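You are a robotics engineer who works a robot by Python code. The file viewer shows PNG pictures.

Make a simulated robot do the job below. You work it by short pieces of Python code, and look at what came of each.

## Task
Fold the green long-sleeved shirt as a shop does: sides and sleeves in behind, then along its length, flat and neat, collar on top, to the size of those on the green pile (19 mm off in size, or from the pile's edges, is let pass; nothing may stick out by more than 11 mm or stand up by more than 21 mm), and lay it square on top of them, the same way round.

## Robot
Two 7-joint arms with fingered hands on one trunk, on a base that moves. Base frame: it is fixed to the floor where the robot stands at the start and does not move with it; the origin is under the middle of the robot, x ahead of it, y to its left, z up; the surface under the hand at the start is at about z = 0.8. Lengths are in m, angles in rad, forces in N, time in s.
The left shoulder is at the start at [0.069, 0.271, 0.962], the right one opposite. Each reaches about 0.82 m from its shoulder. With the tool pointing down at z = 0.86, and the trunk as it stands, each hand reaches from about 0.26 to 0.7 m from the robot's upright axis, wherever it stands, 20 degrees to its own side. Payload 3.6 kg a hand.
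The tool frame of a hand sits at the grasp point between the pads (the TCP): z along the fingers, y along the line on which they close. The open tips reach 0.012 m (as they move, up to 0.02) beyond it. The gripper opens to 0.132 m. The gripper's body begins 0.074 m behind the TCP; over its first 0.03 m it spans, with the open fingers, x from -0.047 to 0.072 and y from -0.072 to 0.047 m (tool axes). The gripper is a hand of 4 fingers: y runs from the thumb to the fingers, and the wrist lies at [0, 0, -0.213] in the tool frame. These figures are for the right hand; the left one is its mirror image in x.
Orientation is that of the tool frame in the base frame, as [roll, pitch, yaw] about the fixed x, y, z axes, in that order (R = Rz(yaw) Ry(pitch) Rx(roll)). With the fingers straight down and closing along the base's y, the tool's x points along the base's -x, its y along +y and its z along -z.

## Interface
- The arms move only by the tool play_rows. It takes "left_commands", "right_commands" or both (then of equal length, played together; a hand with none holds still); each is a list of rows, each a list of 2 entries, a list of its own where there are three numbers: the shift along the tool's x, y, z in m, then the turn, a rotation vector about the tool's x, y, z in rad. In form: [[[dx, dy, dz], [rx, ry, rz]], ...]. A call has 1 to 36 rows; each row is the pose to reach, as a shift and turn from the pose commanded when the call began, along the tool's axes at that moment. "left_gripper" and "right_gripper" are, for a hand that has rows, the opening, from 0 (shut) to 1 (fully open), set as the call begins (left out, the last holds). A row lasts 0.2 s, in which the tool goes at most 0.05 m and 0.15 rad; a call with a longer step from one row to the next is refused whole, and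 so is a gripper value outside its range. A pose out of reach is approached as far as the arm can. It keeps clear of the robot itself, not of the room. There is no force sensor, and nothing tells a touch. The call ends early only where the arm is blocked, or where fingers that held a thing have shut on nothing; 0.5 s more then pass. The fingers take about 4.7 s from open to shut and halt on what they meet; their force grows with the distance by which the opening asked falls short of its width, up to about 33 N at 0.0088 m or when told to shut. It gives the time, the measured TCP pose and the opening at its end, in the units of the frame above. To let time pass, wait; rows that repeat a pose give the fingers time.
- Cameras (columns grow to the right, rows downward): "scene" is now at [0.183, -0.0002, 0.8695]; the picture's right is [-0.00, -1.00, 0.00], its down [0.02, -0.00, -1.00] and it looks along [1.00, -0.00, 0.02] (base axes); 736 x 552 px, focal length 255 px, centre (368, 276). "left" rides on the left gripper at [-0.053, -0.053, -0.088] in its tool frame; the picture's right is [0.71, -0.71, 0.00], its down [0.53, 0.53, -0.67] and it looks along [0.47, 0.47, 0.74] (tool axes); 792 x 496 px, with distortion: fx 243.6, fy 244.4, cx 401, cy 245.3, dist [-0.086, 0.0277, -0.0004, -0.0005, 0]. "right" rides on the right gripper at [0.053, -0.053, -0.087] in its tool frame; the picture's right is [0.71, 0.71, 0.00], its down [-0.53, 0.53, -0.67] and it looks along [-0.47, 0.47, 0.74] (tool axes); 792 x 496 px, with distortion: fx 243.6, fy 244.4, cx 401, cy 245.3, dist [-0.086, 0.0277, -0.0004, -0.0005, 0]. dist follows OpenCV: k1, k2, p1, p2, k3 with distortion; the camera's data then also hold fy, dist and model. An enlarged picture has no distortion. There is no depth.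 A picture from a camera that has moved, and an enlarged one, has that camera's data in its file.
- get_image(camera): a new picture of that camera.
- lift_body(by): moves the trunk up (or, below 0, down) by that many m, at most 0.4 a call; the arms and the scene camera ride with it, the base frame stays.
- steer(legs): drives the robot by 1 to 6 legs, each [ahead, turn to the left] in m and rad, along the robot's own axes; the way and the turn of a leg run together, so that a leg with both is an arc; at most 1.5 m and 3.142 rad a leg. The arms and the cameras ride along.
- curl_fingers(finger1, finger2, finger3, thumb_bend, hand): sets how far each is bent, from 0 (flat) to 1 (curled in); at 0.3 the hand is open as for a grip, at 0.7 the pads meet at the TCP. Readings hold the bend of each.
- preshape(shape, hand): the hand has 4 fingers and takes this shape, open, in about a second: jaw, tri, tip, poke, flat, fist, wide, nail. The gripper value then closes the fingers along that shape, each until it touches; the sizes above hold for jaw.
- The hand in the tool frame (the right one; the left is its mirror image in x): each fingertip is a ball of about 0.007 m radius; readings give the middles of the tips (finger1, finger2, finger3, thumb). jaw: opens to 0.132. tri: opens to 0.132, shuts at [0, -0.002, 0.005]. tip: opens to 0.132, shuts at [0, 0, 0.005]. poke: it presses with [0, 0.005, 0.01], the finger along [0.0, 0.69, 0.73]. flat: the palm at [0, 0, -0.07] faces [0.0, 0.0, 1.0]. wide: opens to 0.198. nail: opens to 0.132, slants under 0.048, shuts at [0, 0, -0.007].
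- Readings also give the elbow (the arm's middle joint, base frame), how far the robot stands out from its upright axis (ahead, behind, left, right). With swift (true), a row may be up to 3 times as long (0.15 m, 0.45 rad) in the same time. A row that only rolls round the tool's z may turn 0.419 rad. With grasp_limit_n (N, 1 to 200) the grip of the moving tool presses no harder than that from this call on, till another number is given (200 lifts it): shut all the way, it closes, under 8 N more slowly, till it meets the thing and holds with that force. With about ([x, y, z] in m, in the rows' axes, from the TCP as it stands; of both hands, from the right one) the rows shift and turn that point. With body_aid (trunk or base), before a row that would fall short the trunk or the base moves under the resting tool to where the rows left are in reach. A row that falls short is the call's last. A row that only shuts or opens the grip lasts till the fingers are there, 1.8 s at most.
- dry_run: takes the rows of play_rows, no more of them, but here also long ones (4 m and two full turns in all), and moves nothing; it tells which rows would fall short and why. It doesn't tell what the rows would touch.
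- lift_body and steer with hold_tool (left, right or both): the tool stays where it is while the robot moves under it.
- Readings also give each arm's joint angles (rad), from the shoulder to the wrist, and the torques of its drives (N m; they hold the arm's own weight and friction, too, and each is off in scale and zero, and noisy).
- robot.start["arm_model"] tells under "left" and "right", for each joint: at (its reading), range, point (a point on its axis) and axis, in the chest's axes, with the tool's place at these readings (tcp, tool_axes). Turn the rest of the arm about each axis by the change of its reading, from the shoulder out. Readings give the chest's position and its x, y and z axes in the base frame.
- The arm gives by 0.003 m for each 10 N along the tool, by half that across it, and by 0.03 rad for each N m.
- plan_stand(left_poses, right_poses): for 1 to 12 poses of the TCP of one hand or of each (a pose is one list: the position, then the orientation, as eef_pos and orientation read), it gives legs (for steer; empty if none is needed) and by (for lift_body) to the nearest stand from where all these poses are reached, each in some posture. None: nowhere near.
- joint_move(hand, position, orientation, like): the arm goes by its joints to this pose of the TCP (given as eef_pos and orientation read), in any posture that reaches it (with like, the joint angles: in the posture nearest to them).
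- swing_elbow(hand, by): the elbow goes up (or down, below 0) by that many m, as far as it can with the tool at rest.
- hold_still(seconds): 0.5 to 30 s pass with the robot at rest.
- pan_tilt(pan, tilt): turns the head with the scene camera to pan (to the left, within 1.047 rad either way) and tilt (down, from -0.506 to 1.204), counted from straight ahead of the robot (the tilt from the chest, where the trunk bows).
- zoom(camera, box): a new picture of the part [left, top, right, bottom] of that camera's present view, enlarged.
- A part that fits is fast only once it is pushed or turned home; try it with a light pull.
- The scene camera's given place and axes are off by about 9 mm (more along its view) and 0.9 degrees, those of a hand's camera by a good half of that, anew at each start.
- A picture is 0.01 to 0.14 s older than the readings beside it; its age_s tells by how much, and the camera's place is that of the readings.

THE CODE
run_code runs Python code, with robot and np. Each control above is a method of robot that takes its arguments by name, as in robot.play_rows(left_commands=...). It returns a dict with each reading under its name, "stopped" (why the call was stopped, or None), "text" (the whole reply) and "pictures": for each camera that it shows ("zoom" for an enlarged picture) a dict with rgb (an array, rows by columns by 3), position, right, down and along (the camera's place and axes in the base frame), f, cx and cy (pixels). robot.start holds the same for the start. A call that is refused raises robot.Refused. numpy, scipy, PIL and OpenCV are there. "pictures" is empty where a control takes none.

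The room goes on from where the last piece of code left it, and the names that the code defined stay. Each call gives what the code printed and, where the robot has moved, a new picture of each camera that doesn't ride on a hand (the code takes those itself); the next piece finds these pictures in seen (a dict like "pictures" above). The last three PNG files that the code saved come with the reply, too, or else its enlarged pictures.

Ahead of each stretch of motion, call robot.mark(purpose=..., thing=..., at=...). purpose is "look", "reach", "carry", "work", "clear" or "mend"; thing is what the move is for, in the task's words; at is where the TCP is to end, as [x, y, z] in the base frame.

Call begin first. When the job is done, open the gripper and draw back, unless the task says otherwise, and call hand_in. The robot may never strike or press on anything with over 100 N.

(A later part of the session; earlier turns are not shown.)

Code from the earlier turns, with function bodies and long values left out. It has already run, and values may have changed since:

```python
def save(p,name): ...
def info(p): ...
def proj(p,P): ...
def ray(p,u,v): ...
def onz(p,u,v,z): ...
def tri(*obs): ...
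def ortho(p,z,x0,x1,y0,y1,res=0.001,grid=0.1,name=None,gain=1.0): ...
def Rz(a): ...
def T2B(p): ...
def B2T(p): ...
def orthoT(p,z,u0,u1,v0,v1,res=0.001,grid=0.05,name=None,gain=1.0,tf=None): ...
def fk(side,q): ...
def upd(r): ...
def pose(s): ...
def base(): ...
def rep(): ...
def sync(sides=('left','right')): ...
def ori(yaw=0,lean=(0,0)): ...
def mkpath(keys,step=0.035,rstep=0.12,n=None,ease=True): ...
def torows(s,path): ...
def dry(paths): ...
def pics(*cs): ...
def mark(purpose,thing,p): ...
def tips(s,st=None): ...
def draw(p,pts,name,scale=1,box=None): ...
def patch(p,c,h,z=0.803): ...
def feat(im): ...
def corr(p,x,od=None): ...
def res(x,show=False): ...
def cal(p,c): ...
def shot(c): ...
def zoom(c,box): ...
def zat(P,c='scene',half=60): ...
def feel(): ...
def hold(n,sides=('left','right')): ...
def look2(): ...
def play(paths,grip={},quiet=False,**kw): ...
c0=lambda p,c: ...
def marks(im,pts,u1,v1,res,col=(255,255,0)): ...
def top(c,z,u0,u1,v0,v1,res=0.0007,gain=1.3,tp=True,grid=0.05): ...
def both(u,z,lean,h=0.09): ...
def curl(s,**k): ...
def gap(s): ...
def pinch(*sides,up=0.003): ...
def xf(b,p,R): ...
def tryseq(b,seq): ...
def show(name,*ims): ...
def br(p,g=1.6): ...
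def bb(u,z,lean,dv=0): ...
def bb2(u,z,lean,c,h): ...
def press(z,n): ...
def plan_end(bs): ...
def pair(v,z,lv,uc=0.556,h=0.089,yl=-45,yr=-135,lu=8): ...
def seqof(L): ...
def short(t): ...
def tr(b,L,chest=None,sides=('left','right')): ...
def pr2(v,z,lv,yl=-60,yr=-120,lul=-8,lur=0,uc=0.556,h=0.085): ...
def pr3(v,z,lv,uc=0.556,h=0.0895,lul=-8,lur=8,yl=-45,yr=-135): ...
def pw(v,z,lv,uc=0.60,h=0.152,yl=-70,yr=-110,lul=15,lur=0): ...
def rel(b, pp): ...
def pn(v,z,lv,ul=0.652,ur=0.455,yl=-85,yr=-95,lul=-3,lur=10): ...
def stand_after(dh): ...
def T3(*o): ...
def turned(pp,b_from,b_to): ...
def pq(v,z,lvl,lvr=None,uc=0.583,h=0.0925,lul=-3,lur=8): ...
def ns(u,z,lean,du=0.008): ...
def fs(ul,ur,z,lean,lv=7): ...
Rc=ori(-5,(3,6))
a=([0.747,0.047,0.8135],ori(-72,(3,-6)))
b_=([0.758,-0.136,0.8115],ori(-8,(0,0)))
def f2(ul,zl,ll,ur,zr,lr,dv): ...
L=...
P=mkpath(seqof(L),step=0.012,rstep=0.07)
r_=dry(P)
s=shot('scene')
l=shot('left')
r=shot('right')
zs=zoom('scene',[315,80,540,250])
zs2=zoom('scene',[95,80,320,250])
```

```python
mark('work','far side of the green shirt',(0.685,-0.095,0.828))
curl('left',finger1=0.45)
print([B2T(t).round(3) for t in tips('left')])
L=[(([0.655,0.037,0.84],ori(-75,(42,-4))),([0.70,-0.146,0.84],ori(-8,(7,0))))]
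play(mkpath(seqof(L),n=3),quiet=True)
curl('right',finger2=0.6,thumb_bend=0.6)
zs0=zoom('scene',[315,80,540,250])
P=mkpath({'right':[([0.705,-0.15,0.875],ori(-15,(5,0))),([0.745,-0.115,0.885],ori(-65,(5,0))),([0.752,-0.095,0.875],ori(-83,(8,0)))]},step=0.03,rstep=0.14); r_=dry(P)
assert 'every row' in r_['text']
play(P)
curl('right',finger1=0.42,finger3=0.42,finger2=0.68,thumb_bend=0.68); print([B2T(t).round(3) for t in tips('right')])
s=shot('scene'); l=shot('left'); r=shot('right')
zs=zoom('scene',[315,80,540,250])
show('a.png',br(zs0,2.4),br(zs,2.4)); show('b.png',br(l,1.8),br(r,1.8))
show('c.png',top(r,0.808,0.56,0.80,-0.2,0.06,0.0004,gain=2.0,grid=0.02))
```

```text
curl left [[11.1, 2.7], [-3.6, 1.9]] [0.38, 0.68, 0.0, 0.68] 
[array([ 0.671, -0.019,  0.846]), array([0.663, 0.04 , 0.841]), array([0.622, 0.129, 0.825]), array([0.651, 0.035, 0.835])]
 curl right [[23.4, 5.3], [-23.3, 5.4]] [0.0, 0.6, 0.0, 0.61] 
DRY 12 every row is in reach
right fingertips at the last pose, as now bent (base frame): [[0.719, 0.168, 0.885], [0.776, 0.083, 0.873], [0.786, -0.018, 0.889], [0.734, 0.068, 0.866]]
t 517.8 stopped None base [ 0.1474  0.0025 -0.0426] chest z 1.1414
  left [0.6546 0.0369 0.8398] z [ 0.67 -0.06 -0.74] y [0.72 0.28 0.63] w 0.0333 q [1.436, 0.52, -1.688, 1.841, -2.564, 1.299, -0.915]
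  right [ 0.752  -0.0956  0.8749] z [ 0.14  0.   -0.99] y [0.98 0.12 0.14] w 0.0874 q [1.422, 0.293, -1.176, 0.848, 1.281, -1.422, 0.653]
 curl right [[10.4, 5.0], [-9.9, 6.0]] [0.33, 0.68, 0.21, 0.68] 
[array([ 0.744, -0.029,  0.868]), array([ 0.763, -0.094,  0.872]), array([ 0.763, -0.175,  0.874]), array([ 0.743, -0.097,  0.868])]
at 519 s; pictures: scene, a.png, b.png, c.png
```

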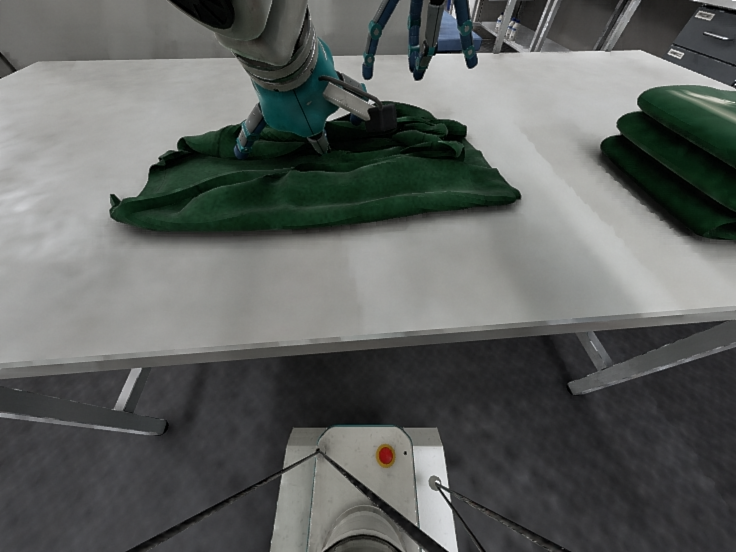

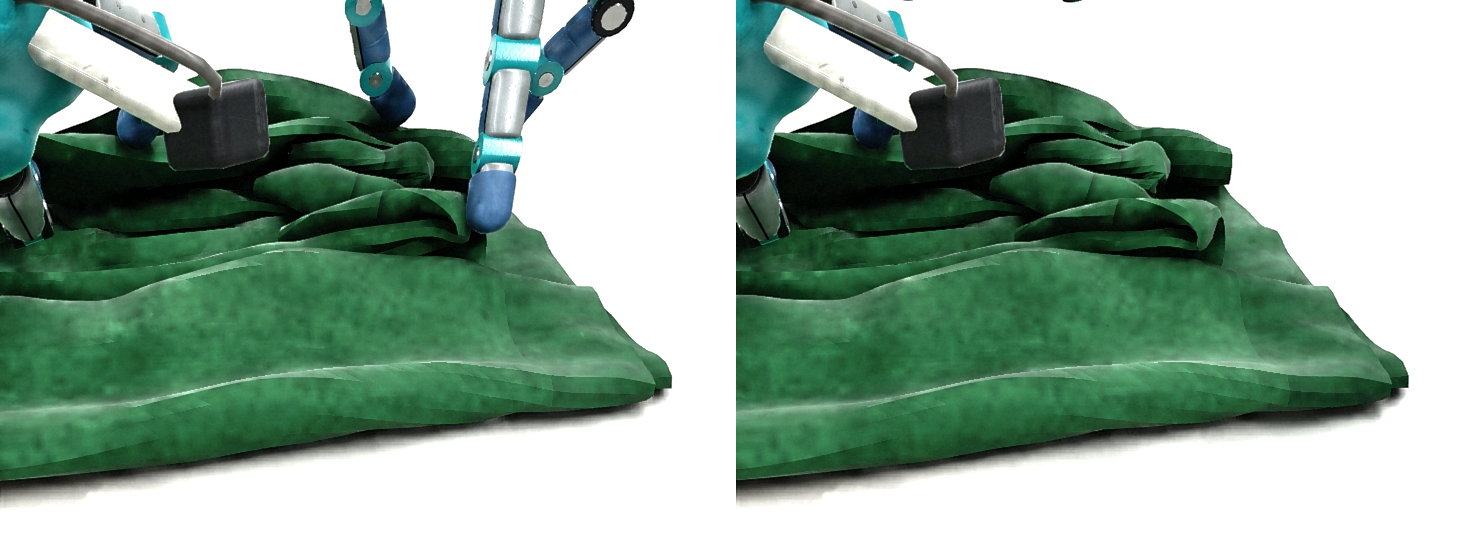

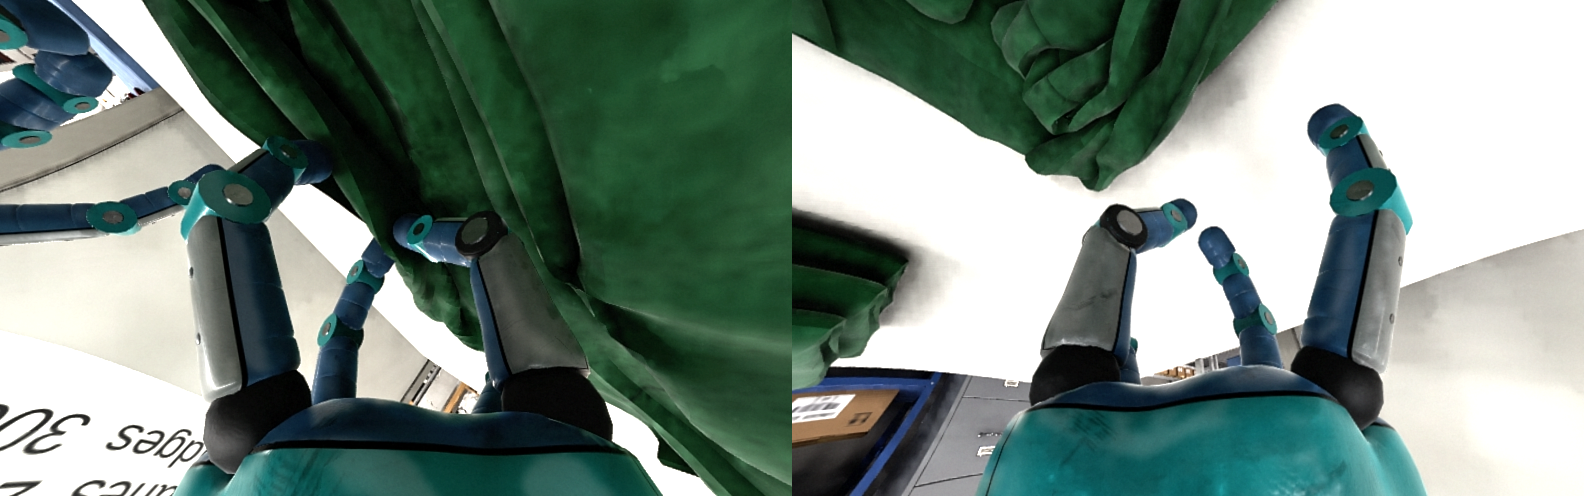

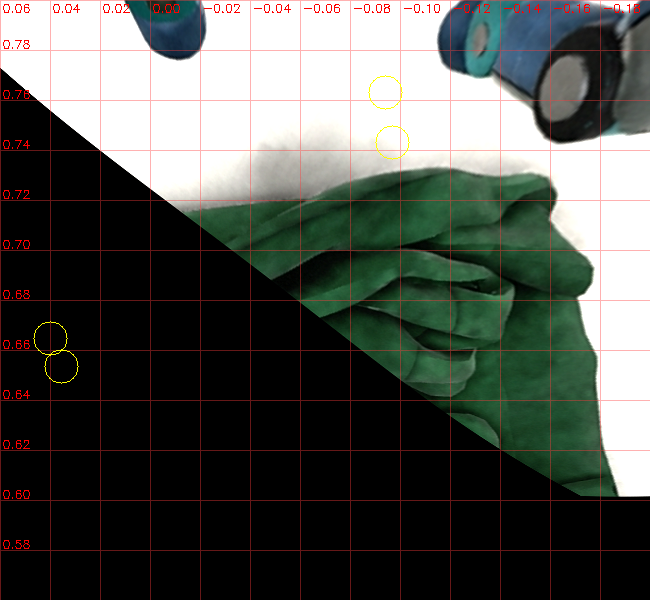

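```python
Rr=ori(-85,(5,0))
K={'right':[([0.757,-0.098,0.824],Rr),([0.733,-0.099,0.826],Rr),([0.71,-0.10,0.84],Rr),([0.688,-0.102,0.844],Rr),([0.678,-0.103,0.836],Rr)]}
P=mkpath(K,step=0.012); r_=dry(P)
assert 'every row' in r_['text']
play(P); print([B2T(t).round(3) for t in tips('right')])
s=shot('scene'); l=shot('left'); r=shot('right')
zs=zoom('scene',[315,80,540,250])
show('a.png',br(zs,2.4)); show('b.png',br(l,1.8),br(r,1.8))
show('c.png',top(s,0.808,0.46,0.80,-0.24,0.30,0.0007,gain=2.0,grid=0.02))
```

```text
DRY 13 every row is in reach
right fingertips at the last pose, as now bent (base frame): [[0.664, 0.115, 0.83], [0.694, 0.054, 0.832], [0.709, -0.025, 0.834], [0.675, 0.048, 0.829]]
t 522.2 stopped None base [ 0.1474  0.0025 -0.0426] chest z 1.1413
  left [0.6548 0.037  0.8397] z [ 0.67 -0.06 -0.74] y [0.72 0.28 0.63] w 0.0333 q [1.436, 0.52, -1.688, 1.841, -2.562, 1.299, -0.915]
  right [ 0.6773 -0.1029  0.836 ] z [ 0.09  0.   -1.  ] y [0.99 0.09 0.09] w 0.0389 q [1.286, 0.447, -1.216, 1.285, 1.248, -1.454, 0.939]
[array([ 0.673, -0.051,  0.831]), array([ 0.688, -0.102,  0.832]), array([ 0.683, -0.156,  0.831]), array([ 0.668, -0.103,  0.83 ])]
at 522 s; pictures: scene, a.png, b.png, c.png
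```

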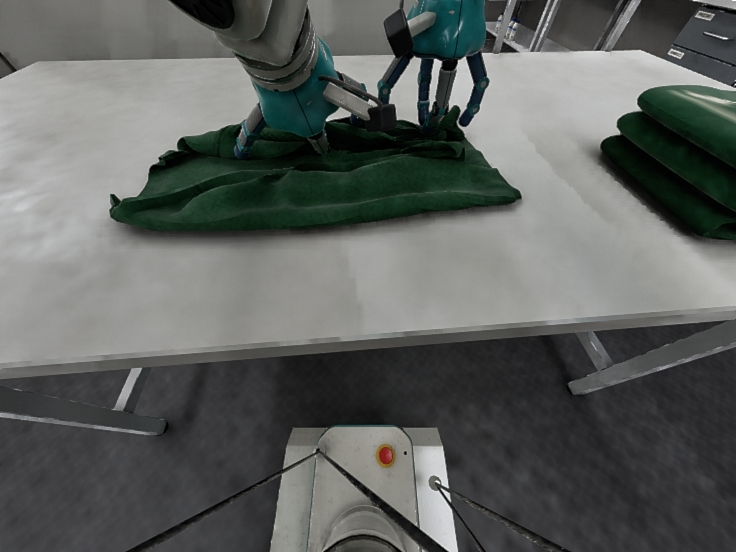

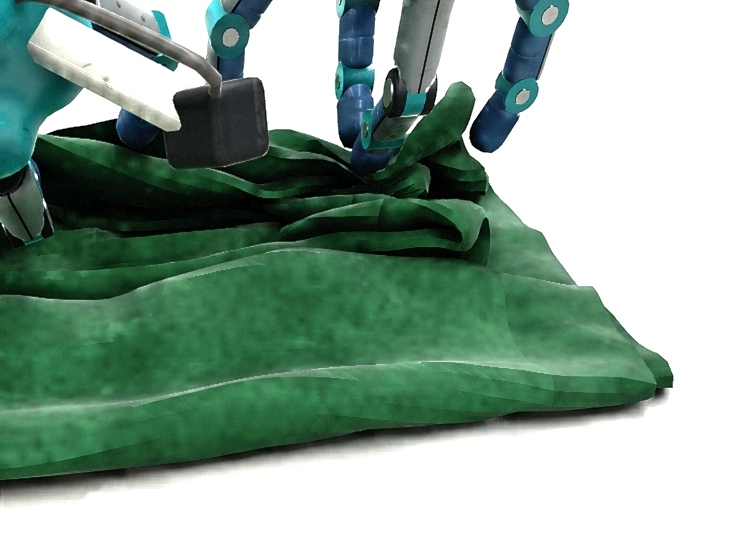

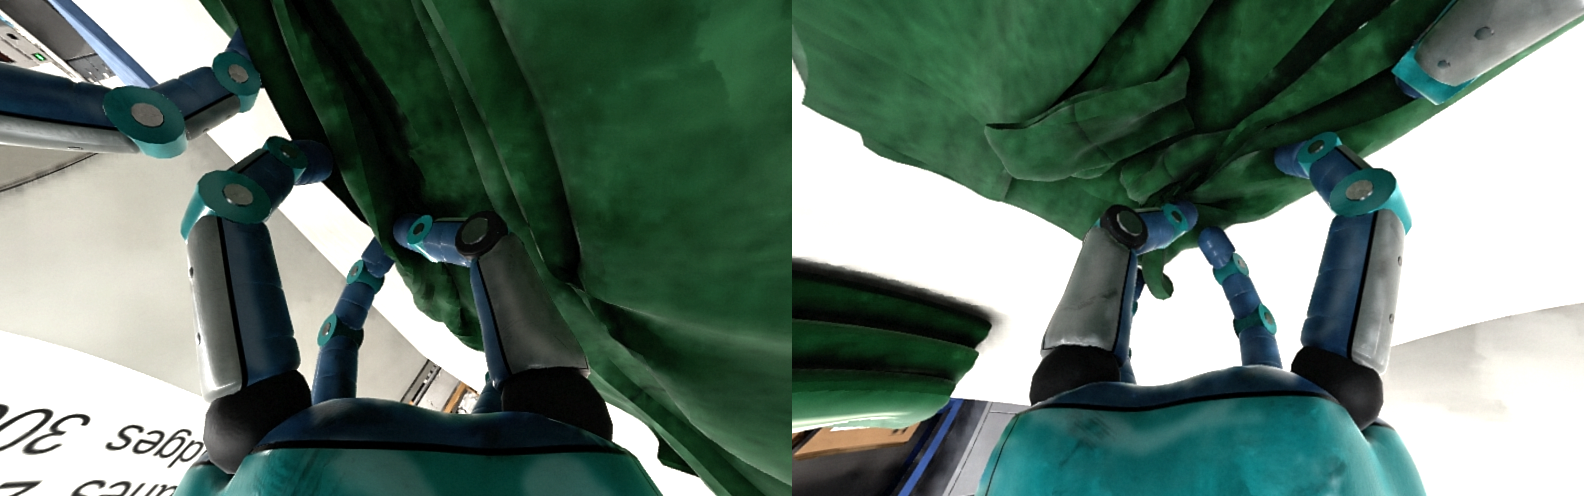

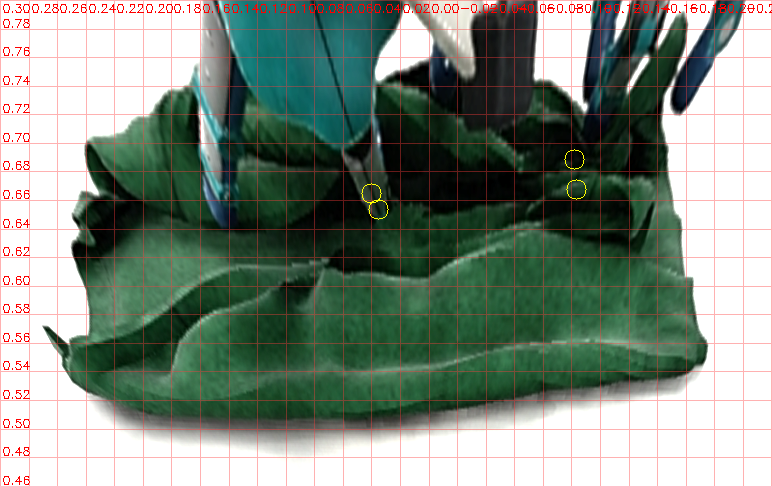

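```python
play(mkpath({'right':[([0.68,-0.103,0.8235],ori(-85,(3,0)))]},n=3),quiet=True); feel()
curl('left',thumb_bend=0.58,finger1=0.42,finger3=0.42)
P=mkpath({'left':[([0.652,0.045,0.853],ori(-78,(30,-4))),([0.672,0.07,0.862],ori(-84,(8,0)))]},step=0.015,rstep=0.12); r_=dry(P)
assert 'every row' in r_['text']
play(P)
curl('left',thumb_bend=0.68,finger2=0.68)
print([B2T(t).round(3) for t in tips('left')])
s=shot('scene'); l=shot('left'); r=shot('right')
zs=zoom('scene',[315,80,540,250]); zs2=zoom('scene',[95,80,320,250])
show('a.png',br(zs2,2.4),br(zs,2.4)); show('b.png',br(l,1.8),br(r,1.8))
show('c.png',top(l,0.82,0.56,0.76,-0.06,0.28,0.0004,gain=2.0,grid=0.02))
```

```text
left cmd [0.655 0.037 0.84 ] err [-0.5 -0.2 -0.1] tips [[11.1, 2.7], [-3.6, 1.9]] w 0.0333 tq [13.3, 3.65, 5.76, 0.53]
  right cmd [ 0.68   -0.103   0.8235] err [-0.6 -0.   1.3] tips [[10.4, 5.0], [-9.1, 5.5]] w 0.0386 tq [17.89, 3.52, 3.35, 0.53]
 curl left [[-6.4, -6.9], [-28.0, 5.0]] [0.42, 0.8, 0.37, 0.57] 
DRY 7 every row is in reach
left fingertips at the last pose, as now bent (base frame): [[0.657, 0.168, 0.858], [0.632, 0.216, 0.868], [0.62, 0.276, 0.855], [0.614, 0.21, 0.853]]
t 526.9 stopped None base [ 0.1474  0.0025 -0.0426] chest z 1.1413
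  left [0.6716 0.0693 0.8621] z [ 0.14 -0.01 -0.99] y [0.99 0.1  0.14] w 0.0446 q [1.532, 0.574, -1.559, 1.457, -1.656, 1.227, -1.782]
  right [ 0.6793 -0.1031  0.8248] z [ 0.05  0.   -1.  ] y [0.99 0.09 0.05] w 0.0386 q [1.279, 0.415, -1.215, 1.21, 1.267, -1.45, 0.892]
 curl left [[9.1, 5.1], [-9.6, 5.0]] [0.42, 0.69, 0.42, 0.68] 
[array([0.677, 0.016, 0.858]), array([0.681, 0.07 , 0.858]), array([0.668, 0.123, 0.856]), array([0.663, 0.069, 0.856])]
at 528 s; pictures: scene, a.png, b.png, c.png
```

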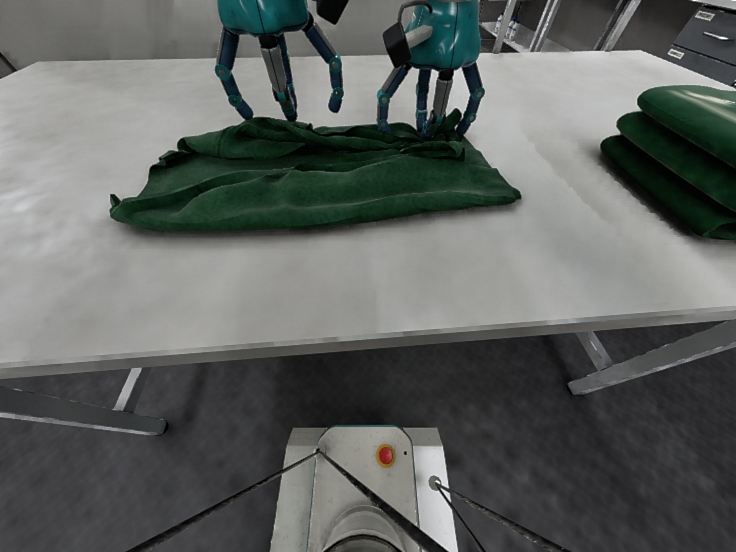

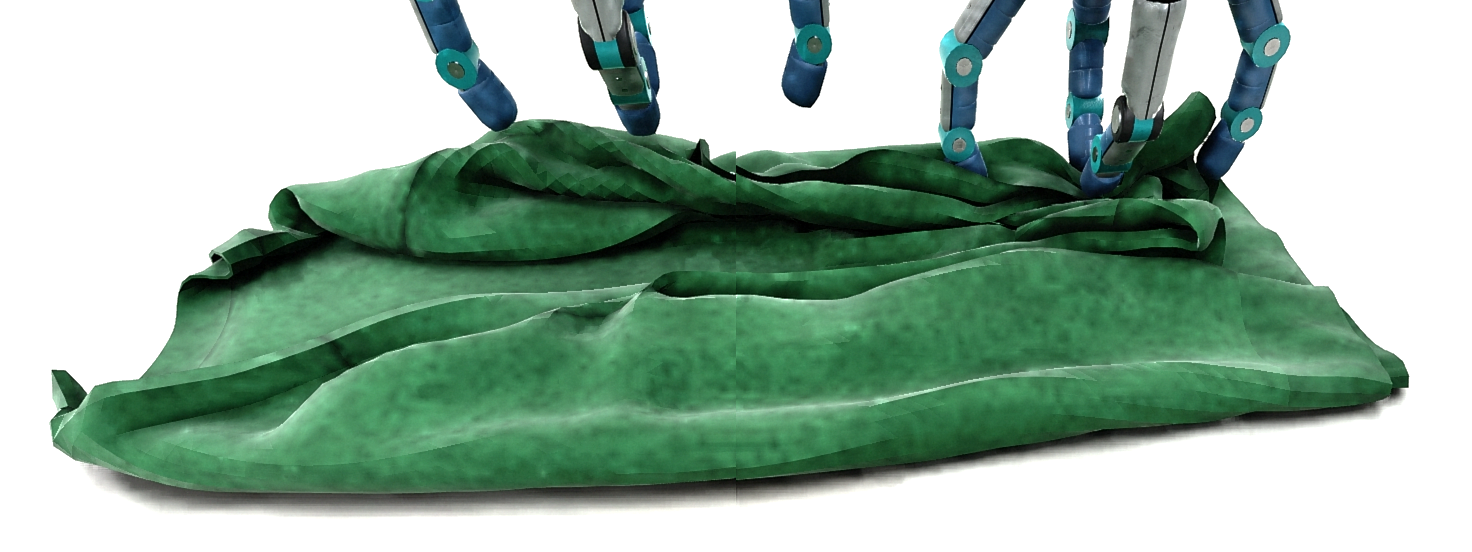

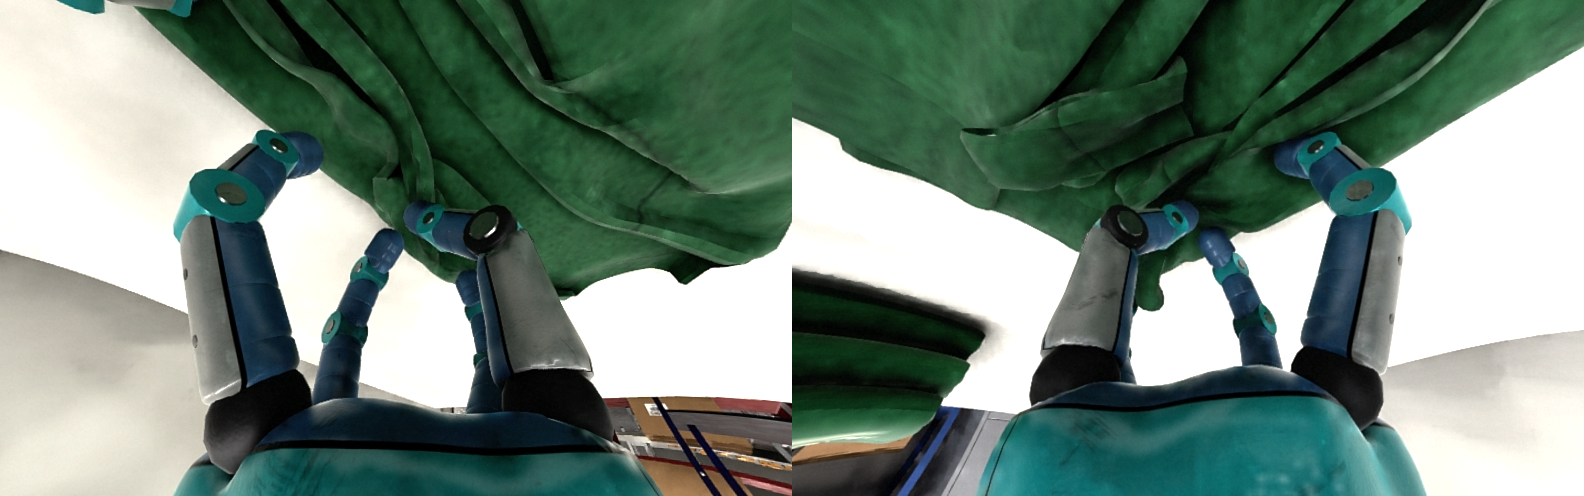

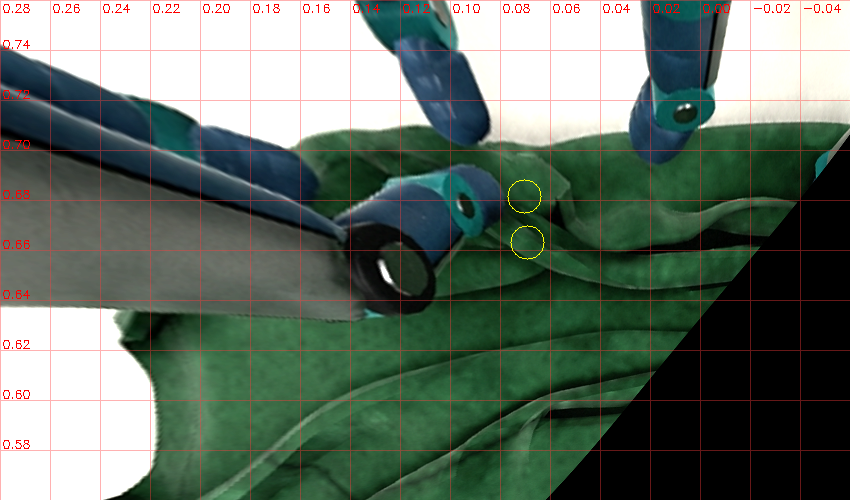

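```python
rep()
```

```text
t 527.7 stopped None base [ 0.1474  0.0025 -0.0426] chest z 1.1413
  left [0.6718 0.0696 0.8619] z [ 0.14 -0.01 -0.99] y [0.99 0.1  0.14] w 0.0386 q [1.532, 0.574, -1.559, 1.459, -1.66, 1.227, -1.778]
  right [ 0.6794 -0.1031  0.8248] z [ 0.05  0.   -1.  ] y [0.99 0.09 0.05] w 0.0386 q [1.279, 0.415, -1.215, 1.21, 1.267, -1.45, 0.89]
at 528 s; pictures: none, as the robot has not moved
```

```python
ps=shot('scene'); pl=shot('left'); prr=shot('right')
show('a.png',br(ps,1.3))
show('b.png',br(pl,1.5),br(prr,1.5))
show('c.png',top(ps,0.81,0.35,0.85,-0.65,0.35,res=0.0008,gain=1.4))
```

```text
at 528 s; pictures: a.png, b.png, c.png
```

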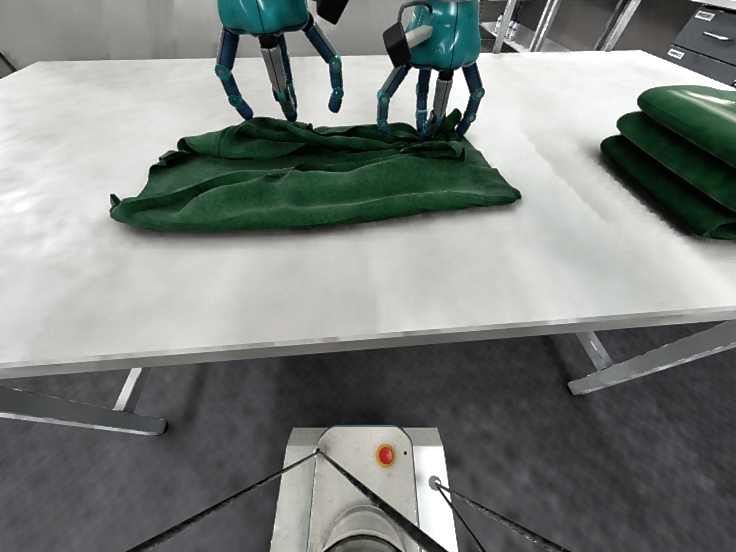

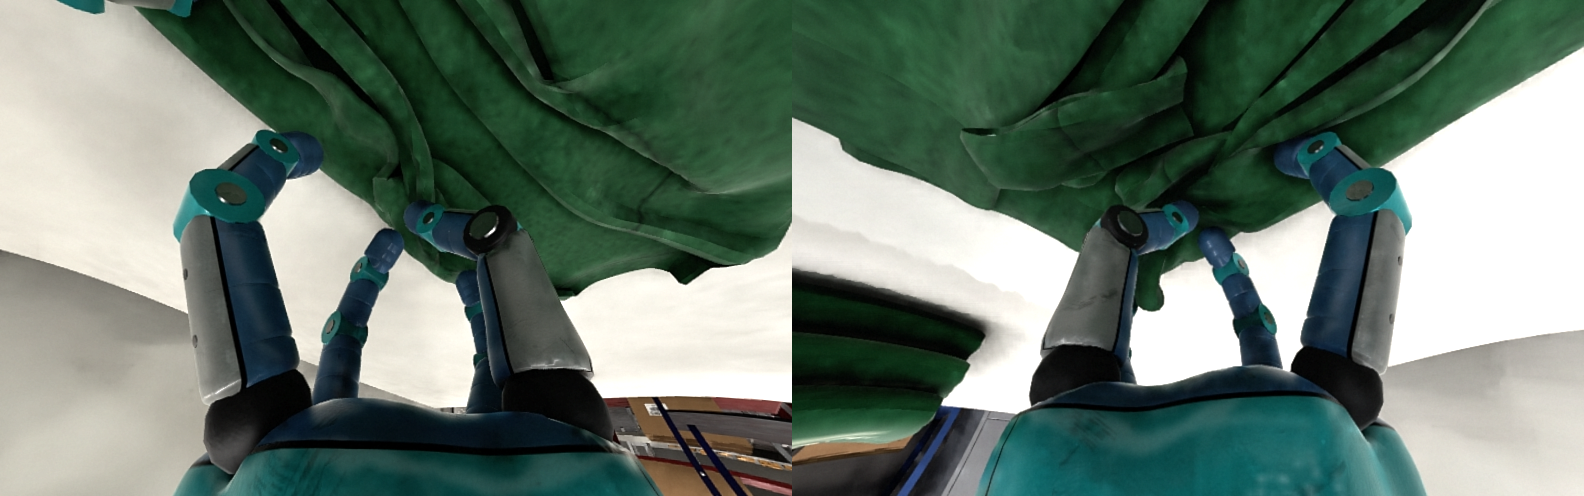

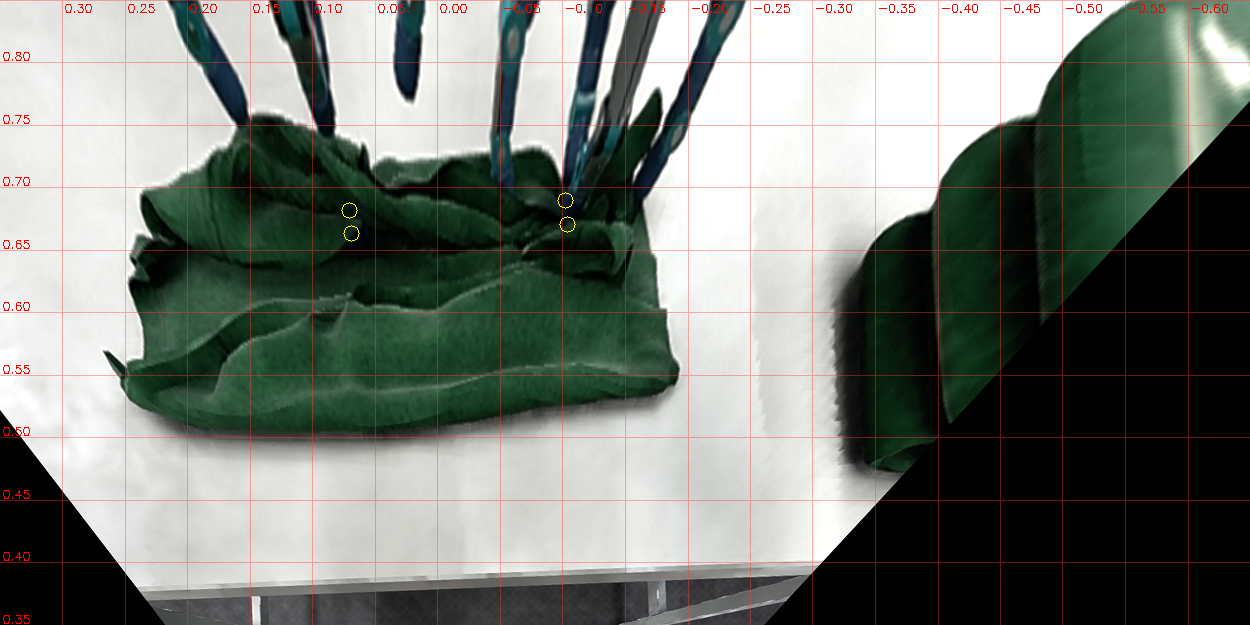

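```python
z1=zoom('scene',[100,80,320,245]); z2=zoom('scene',[310,70,530,235])
show('a.png',br(z1,1.9),br(z2,1.9))
show('b.png',top(pl,0.82,0.45,0.80,-0.25,0.30,res=0.0006,gain=1.8))
show('c.png',top(prr,0.82,0.45,0.80,-0.25,0.30,res=0.0006,gain=1.8))
```

```text
at 528 s; pictures: a.png, b.png, c.png
```

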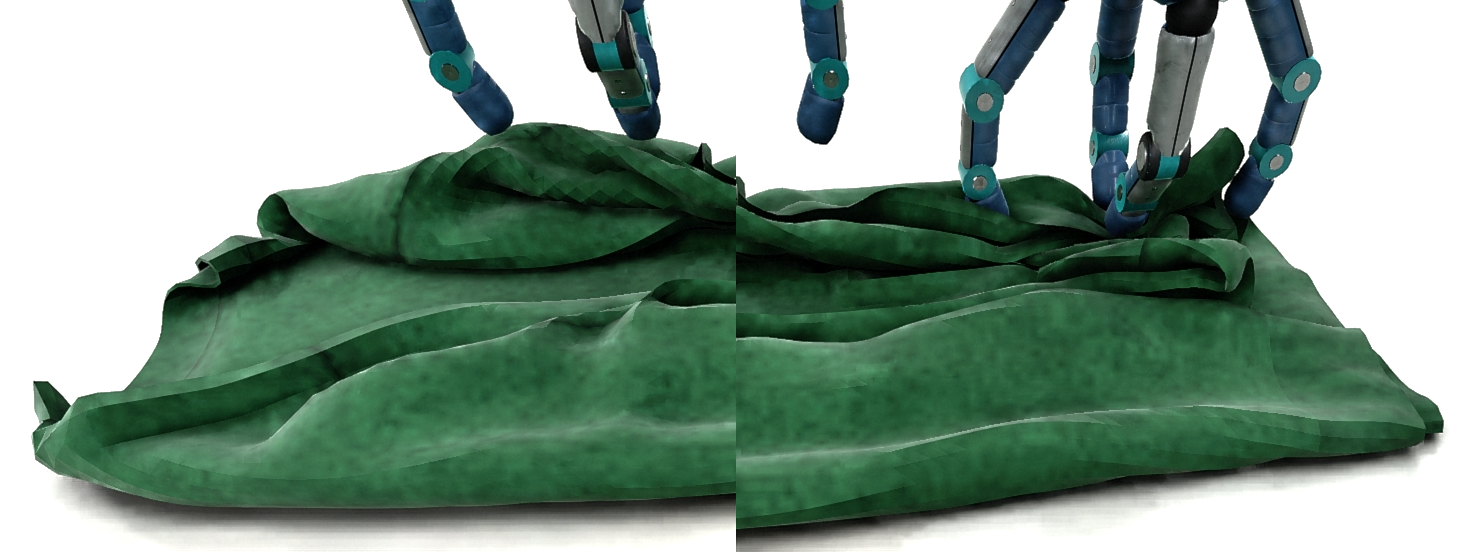

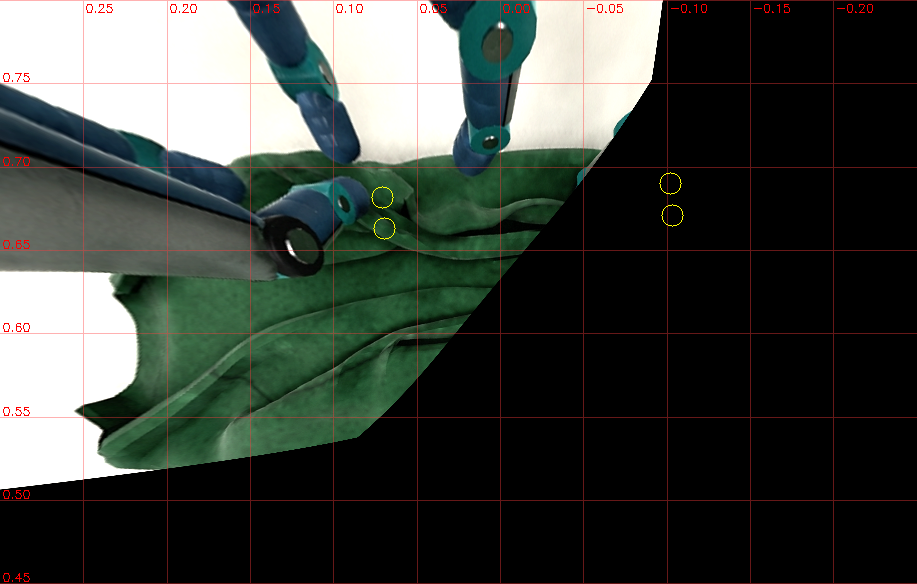

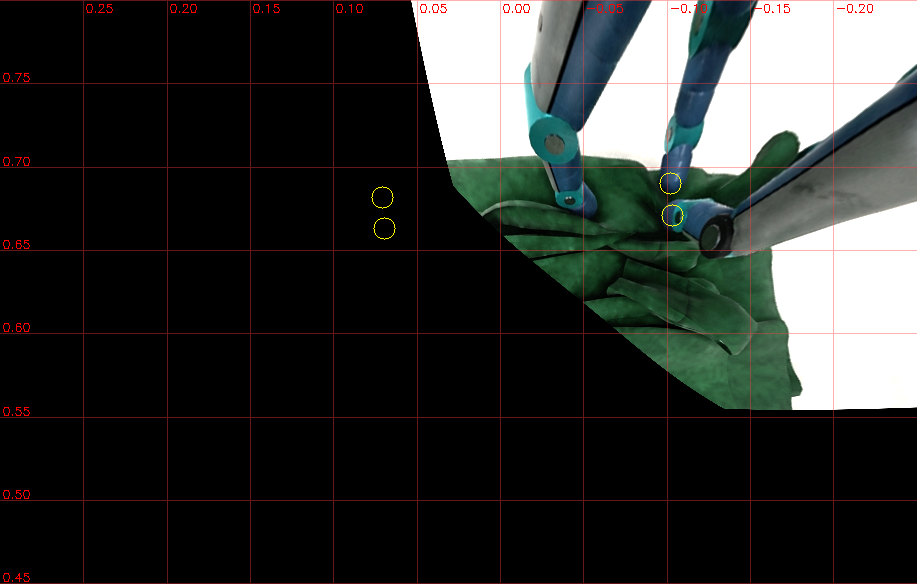

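```python
mark('work','green shirt: press the far flap flat',[0.672,0.105,0.824])
P=mkpath({'left':[([0.675,0.10,0.866],ori(-84,(6,0))),([0.672,0.105,0.825],ori(-84,(4,0)))]},step=0.02)
play(P); feel()
mark('reach','green shirt: far hem corner',[0.68,-0.14,0.90])
P=mkpath({'right':[([0.679,-0.103,0.87],ori(-85,(3,0))),([0.68,-0.13,0.91],ori(-85,(3,0)))]},step=0.025)
play(P)
ps=shot('scene'); pl=shot('left'); prr=shot('right')
z1=zoom('scene',[100,80,320,245]); z2=zoom('scene',[310,70,530,235])
show('a.png',br(z1,1.9),br(z2,1.9))
show('b.png',br(pl,1.5),br(prr,1.5))
show('c.png',top(prr,0.815,0.45,0.80,-0.25,0.10,res=0.0005,gain=1.8))
```

```text
t 529.4 stopped None base [ 0.1474  0.0025 -0.0426] chest z 1.1413
  left [0.6717 0.1044 0.8256] z [ 0.07 -0.01 -1.  ] y [0.99 0.1  0.07] w 0.0386 q [1.452, 0.613, -1.571, 1.415, -1.632, 1.203, -1.887]
  right [ 0.6793 -0.1031  0.8248] z [ 0.05  0.   -1.  ] y [0.99 0.09 0.05] w 0.0386 q [1.279, 0.415, -1.215, 1.21, 1.267, -1.45, 0.89]
  left cmd [0.672 0.105 0.825] err [-0.3 -0.6  0.6] tips [[9.1, 5.1], [-9.6, 5.0]] w 0.0386 tq [14.08, 4.77, 5.15, -0.08]
  right cmd [ 0.68   -0.103   0.8235] err [-0.7 -0.1  1.3] tips [[10.4, 5.0], [-9.1, 5.5]] w 0.0386 tq [18.15, 3.04, 3.45, 0.14]
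t 531.0 stopped None base [ 0.1474  0.0025 -0.0426] chest z 1.1415
  left [0.6717 0.1047 0.8255] z [ 0.07 -0.01 -1.  ] y [0.99 0.1  0.07] w 0.0386 q [1.452, 0.613, -1.573, 1.417, -1.632, 1.201, -1.885]
  right [ 0.6803 -0.1296  0.9104] z [ 0.05  0.   -1.  ] y [0.99 0.09 0.05] w 0.0386 q [1.372, 0.55, -1.141, 1.344, 1.37, -1.585, 0.902]
at 531 s; pictures: scene, a.png, b.png, c.png
```

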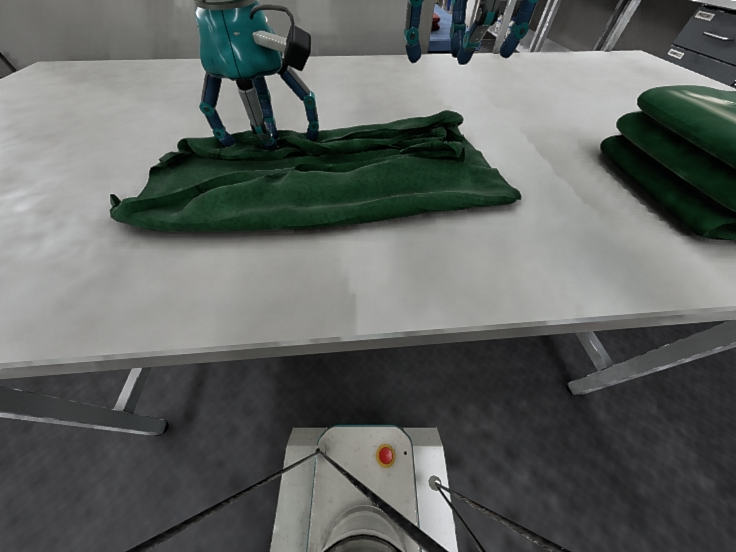

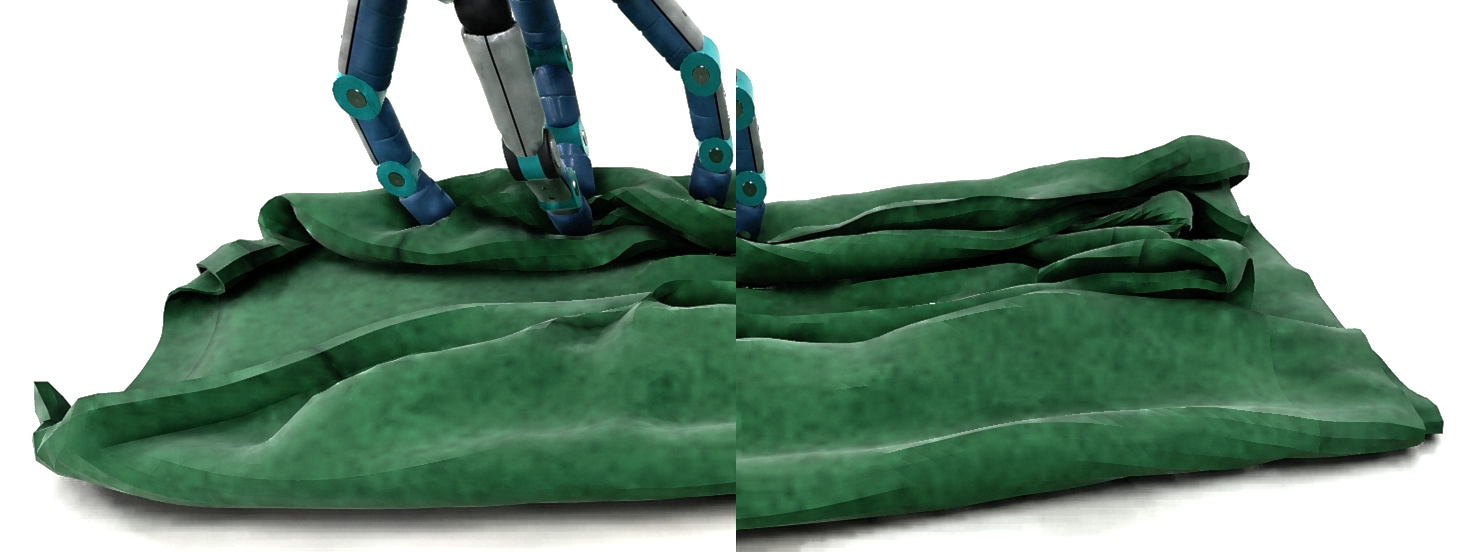

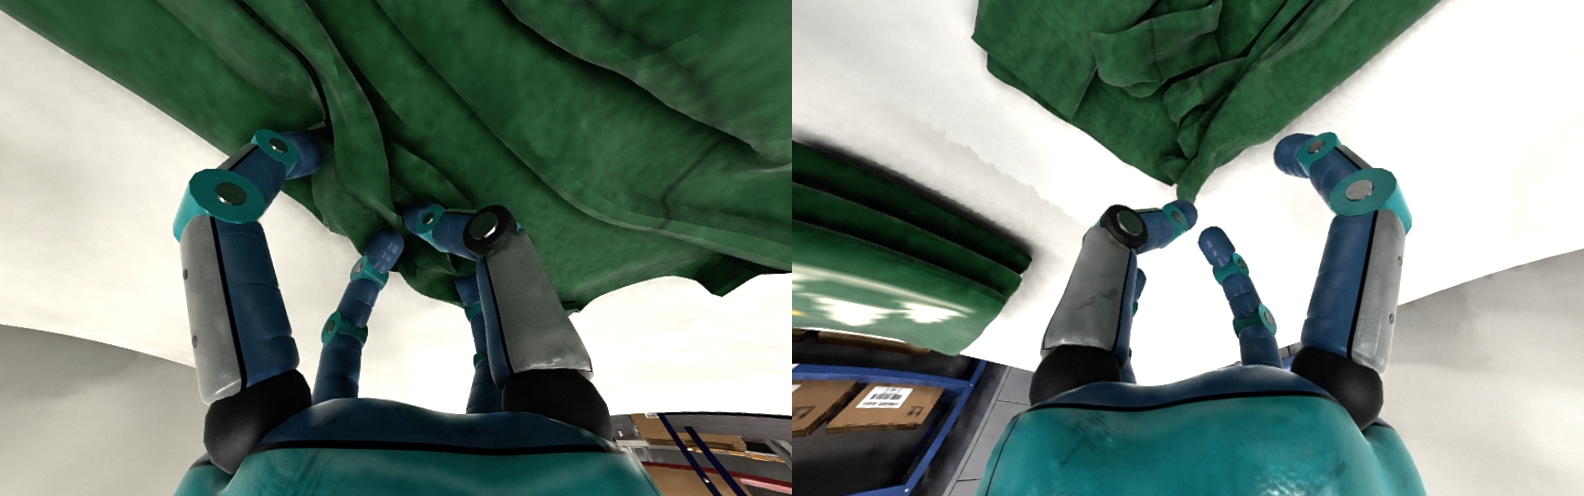

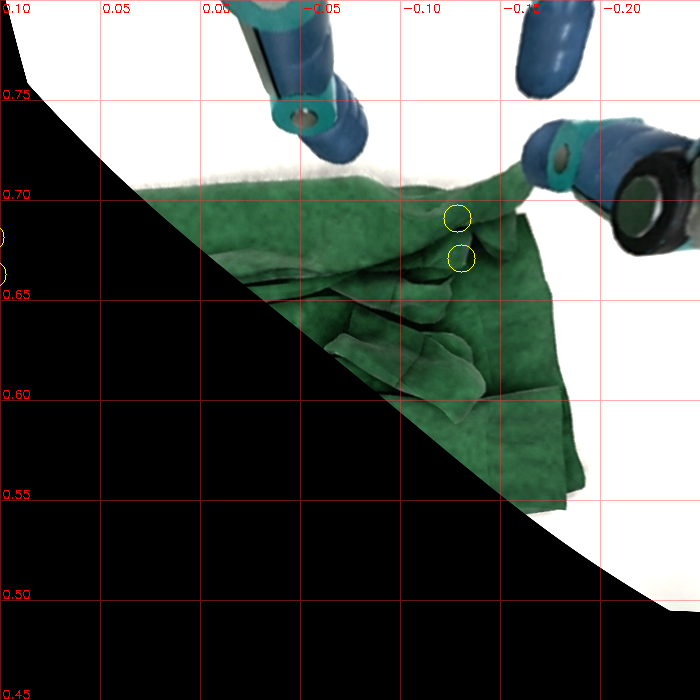

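```python
za=zoom('scene',[400,95,500,170]); zb=zoom('right',[300,80,480,230])
show('a.png',br(za,2.4),br(zb,2.0))
```

```text
at 531 s; pictures: a.png
```

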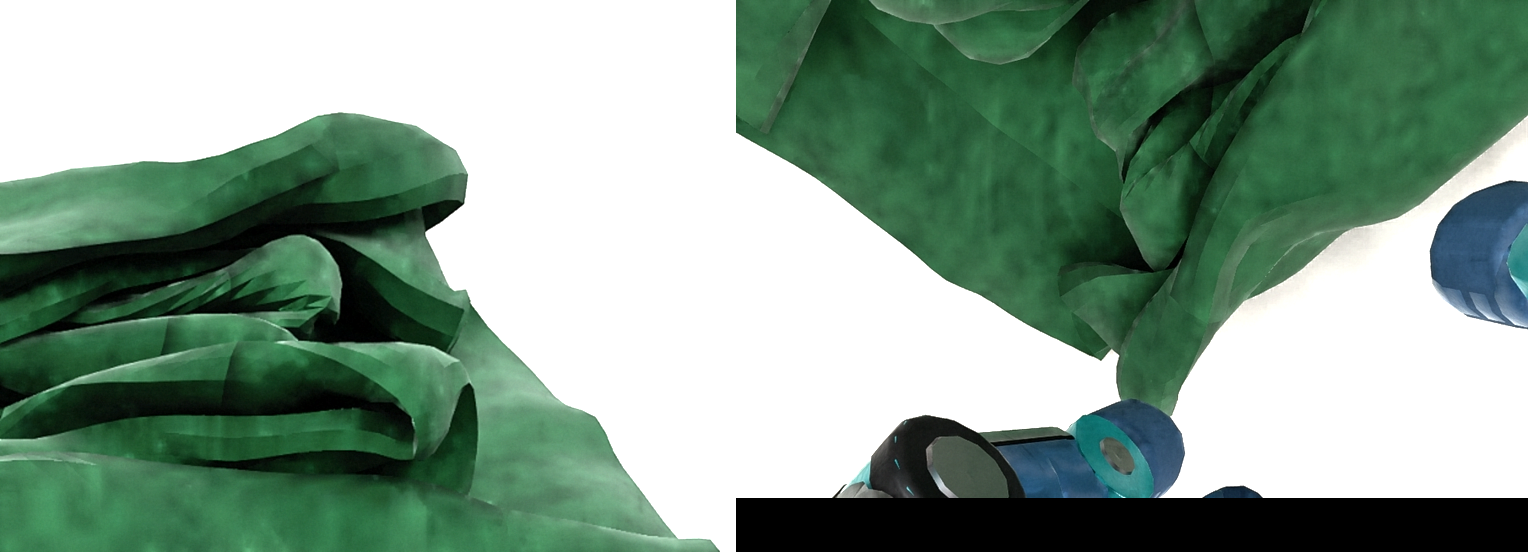

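```python
print('inner',T3((za,460,345),(zb,326,280)))
print('outer',T3((za,425,232),(zb,372,355)))
print('wing tip',T3((za,466,185),(zb,400,410)))
print('wing top',T3((za,345,115),(zb,470,330)))
print('near cuff',T3((za,470,385),(zb,262,62)))
print('far cuff',T3((za,338,290),(zb,345,95)),T3((za,310,238),(zb,400,170)))
print(B2T(tips('right')[1]),B2T(tips('right')[3]))
```

```text
inner (array([ 0.6739, -0.1588,  0.8073]), [0.0014, 0.0014])
outer (array([ 0.6927, -0.1562,  0.8201]), [0.0016, 0.0016])
wing tip (array([ 0.7095, -0.165 ,  0.8207]), [0.0016, 0.0016])
wing top (array([ 0.6935, -0.1313,  0.84  ]), [0.0025, 0.0025])
near cuff (array([ 0.6278, -0.1366,  0.8235]), [0.0076, 0.0076])
far cuff (array([ 0.6425, -0.1208,  0.8331]), [0.002, 0.002]) (array([ 0.6594, -0.1205,  0.8341]), [0.0009, 0.0009])
[ 0.6909 -0.1287  0.906 ] [ 0.6706 -0.1306  0.9052]
at 531 s; pictures: none, as the robot has not moved
```

```python
mark('reach','green shirt: far hem corner',[0.70,-0.147,0.829])
curl('right',finger1=0.0,finger3=0.0,finger2=0.6,thumb_bend=0.6)
R1=ori(-95,(5,0))
P=mkpath({'right':[([0.699,-0.147,0.87],R1),([0.700,-0.147,0.830],R1)]},step=0.02)
r=dry(P)
if 'every row' in r['text']:
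    play(P)
    za=zoom('scene',[400,85,510,170]); zb=zoom('right',[300,130,520,300])
    show('a.png',br(za,2.2),br(zb,1.8))
```

```text
curl right [[23.1, 4.7], [-22.6, 4.9]] [0.09, 0.6, 0.09, 0.6] 
DRY 6 every row is in reach
right fingertips at the last pose, as now bent (base frame): [[0.702, 0.106, 0.839], [0.738, 0.016, 0.827], [0.727, -0.08, 0.838], [0.693, 0.01, 0.823]]
t 534.1 stopped None base [ 0.1474  0.0025 -0.0426] chest z 1.1415
  left [0.6717 0.1047 0.8255] z [ 0.07 -0.01 -1.  ] y [0.99 0.1  0.07] w 0.0386 q [1.452, 0.613, -1.573, 1.417, -1.632, 1.201, -1.885]
  right [ 0.6995 -0.1472  0.8297] z [ 0.09  0.   -1.  ] y [ 0.99 -0.08  0.09] w 0.0881 q [1.251, 0.503, -1.18, 1.222, 1.246, -1.438, 0.983]
at 534 s; pictures: scene, a.png
```

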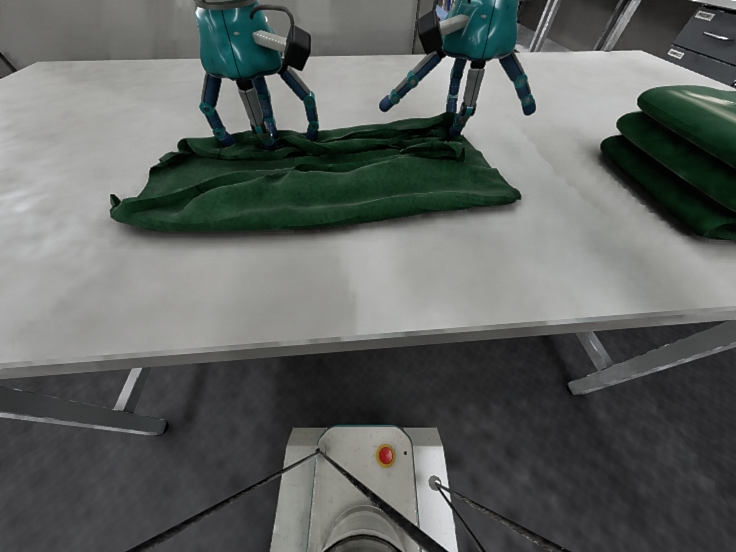

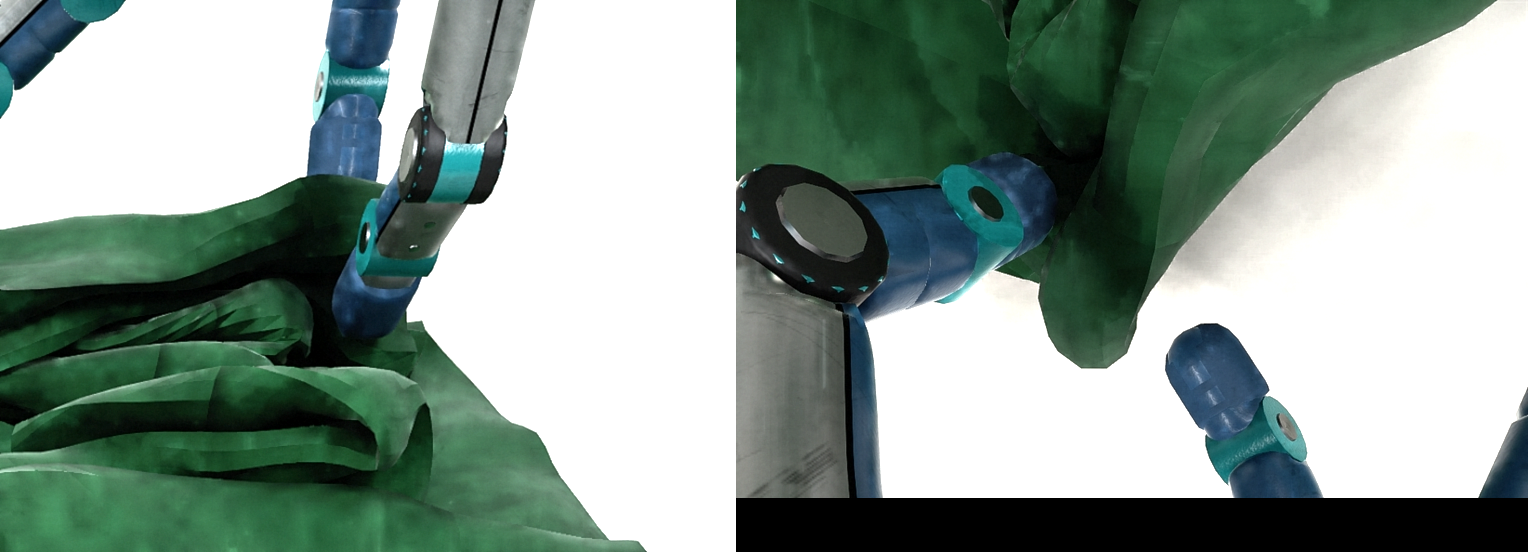

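```python
pinch('right')
mark('work','green shirt: straighten far hem corner',[0.735,-0.152,0.85])
P=mkpath({'right':[([0.715,-0.15,0.848],ori(-95,(5,0))),([0.735,-0.152,0.85],ori(-95,(5,0)))]},step=0.015)
r=dry(P)
if 'every row' in r['text']:
    play(P); print(gap('right'))
za=zoom('scene',[380,65,520,170]); zb=zoom('right',[280,80,520,280])
show('a.png',br(za,2.2),br(zb,1.8))
```

```text
curl right [[10.5, 1.7], [-2.6, 2.3]] [0.0, 0.69, 0.02, 0.69] 
gaps [np.float64(0.0132)]
DRY 5 every row is in reach
right fingertips at the last pose, as now bent (base frame): [[0.736, 0.114, 0.863], [0.76, 0.017, 0.849], [0.763, -0.081, 0.861], [0.748, 0.015, 0.848]]
t 536.7 stopped None base [ 0.1474  0.0025 -0.0426] chest z 1.1417
  left [0.6718 0.1046 0.8254] z [ 0.07 -0.01 -1.  ] y [0.99 0.1  0.07] w 0.0389 q [1.45, 0.613, -1.573, 1.417, -1.632, 1.201, -1.885]
  right [ 0.7348 -0.1524  0.8504] z [ 0.09  0.   -1.  ] y [ 0.99 -0.08  0.09] w 0.0848 q [1.326, 0.447, -1.175, 1.012, 1.3, -1.433, 0.848]
0.014331085094995423
at 537 s; pictures: scene, a.png
```

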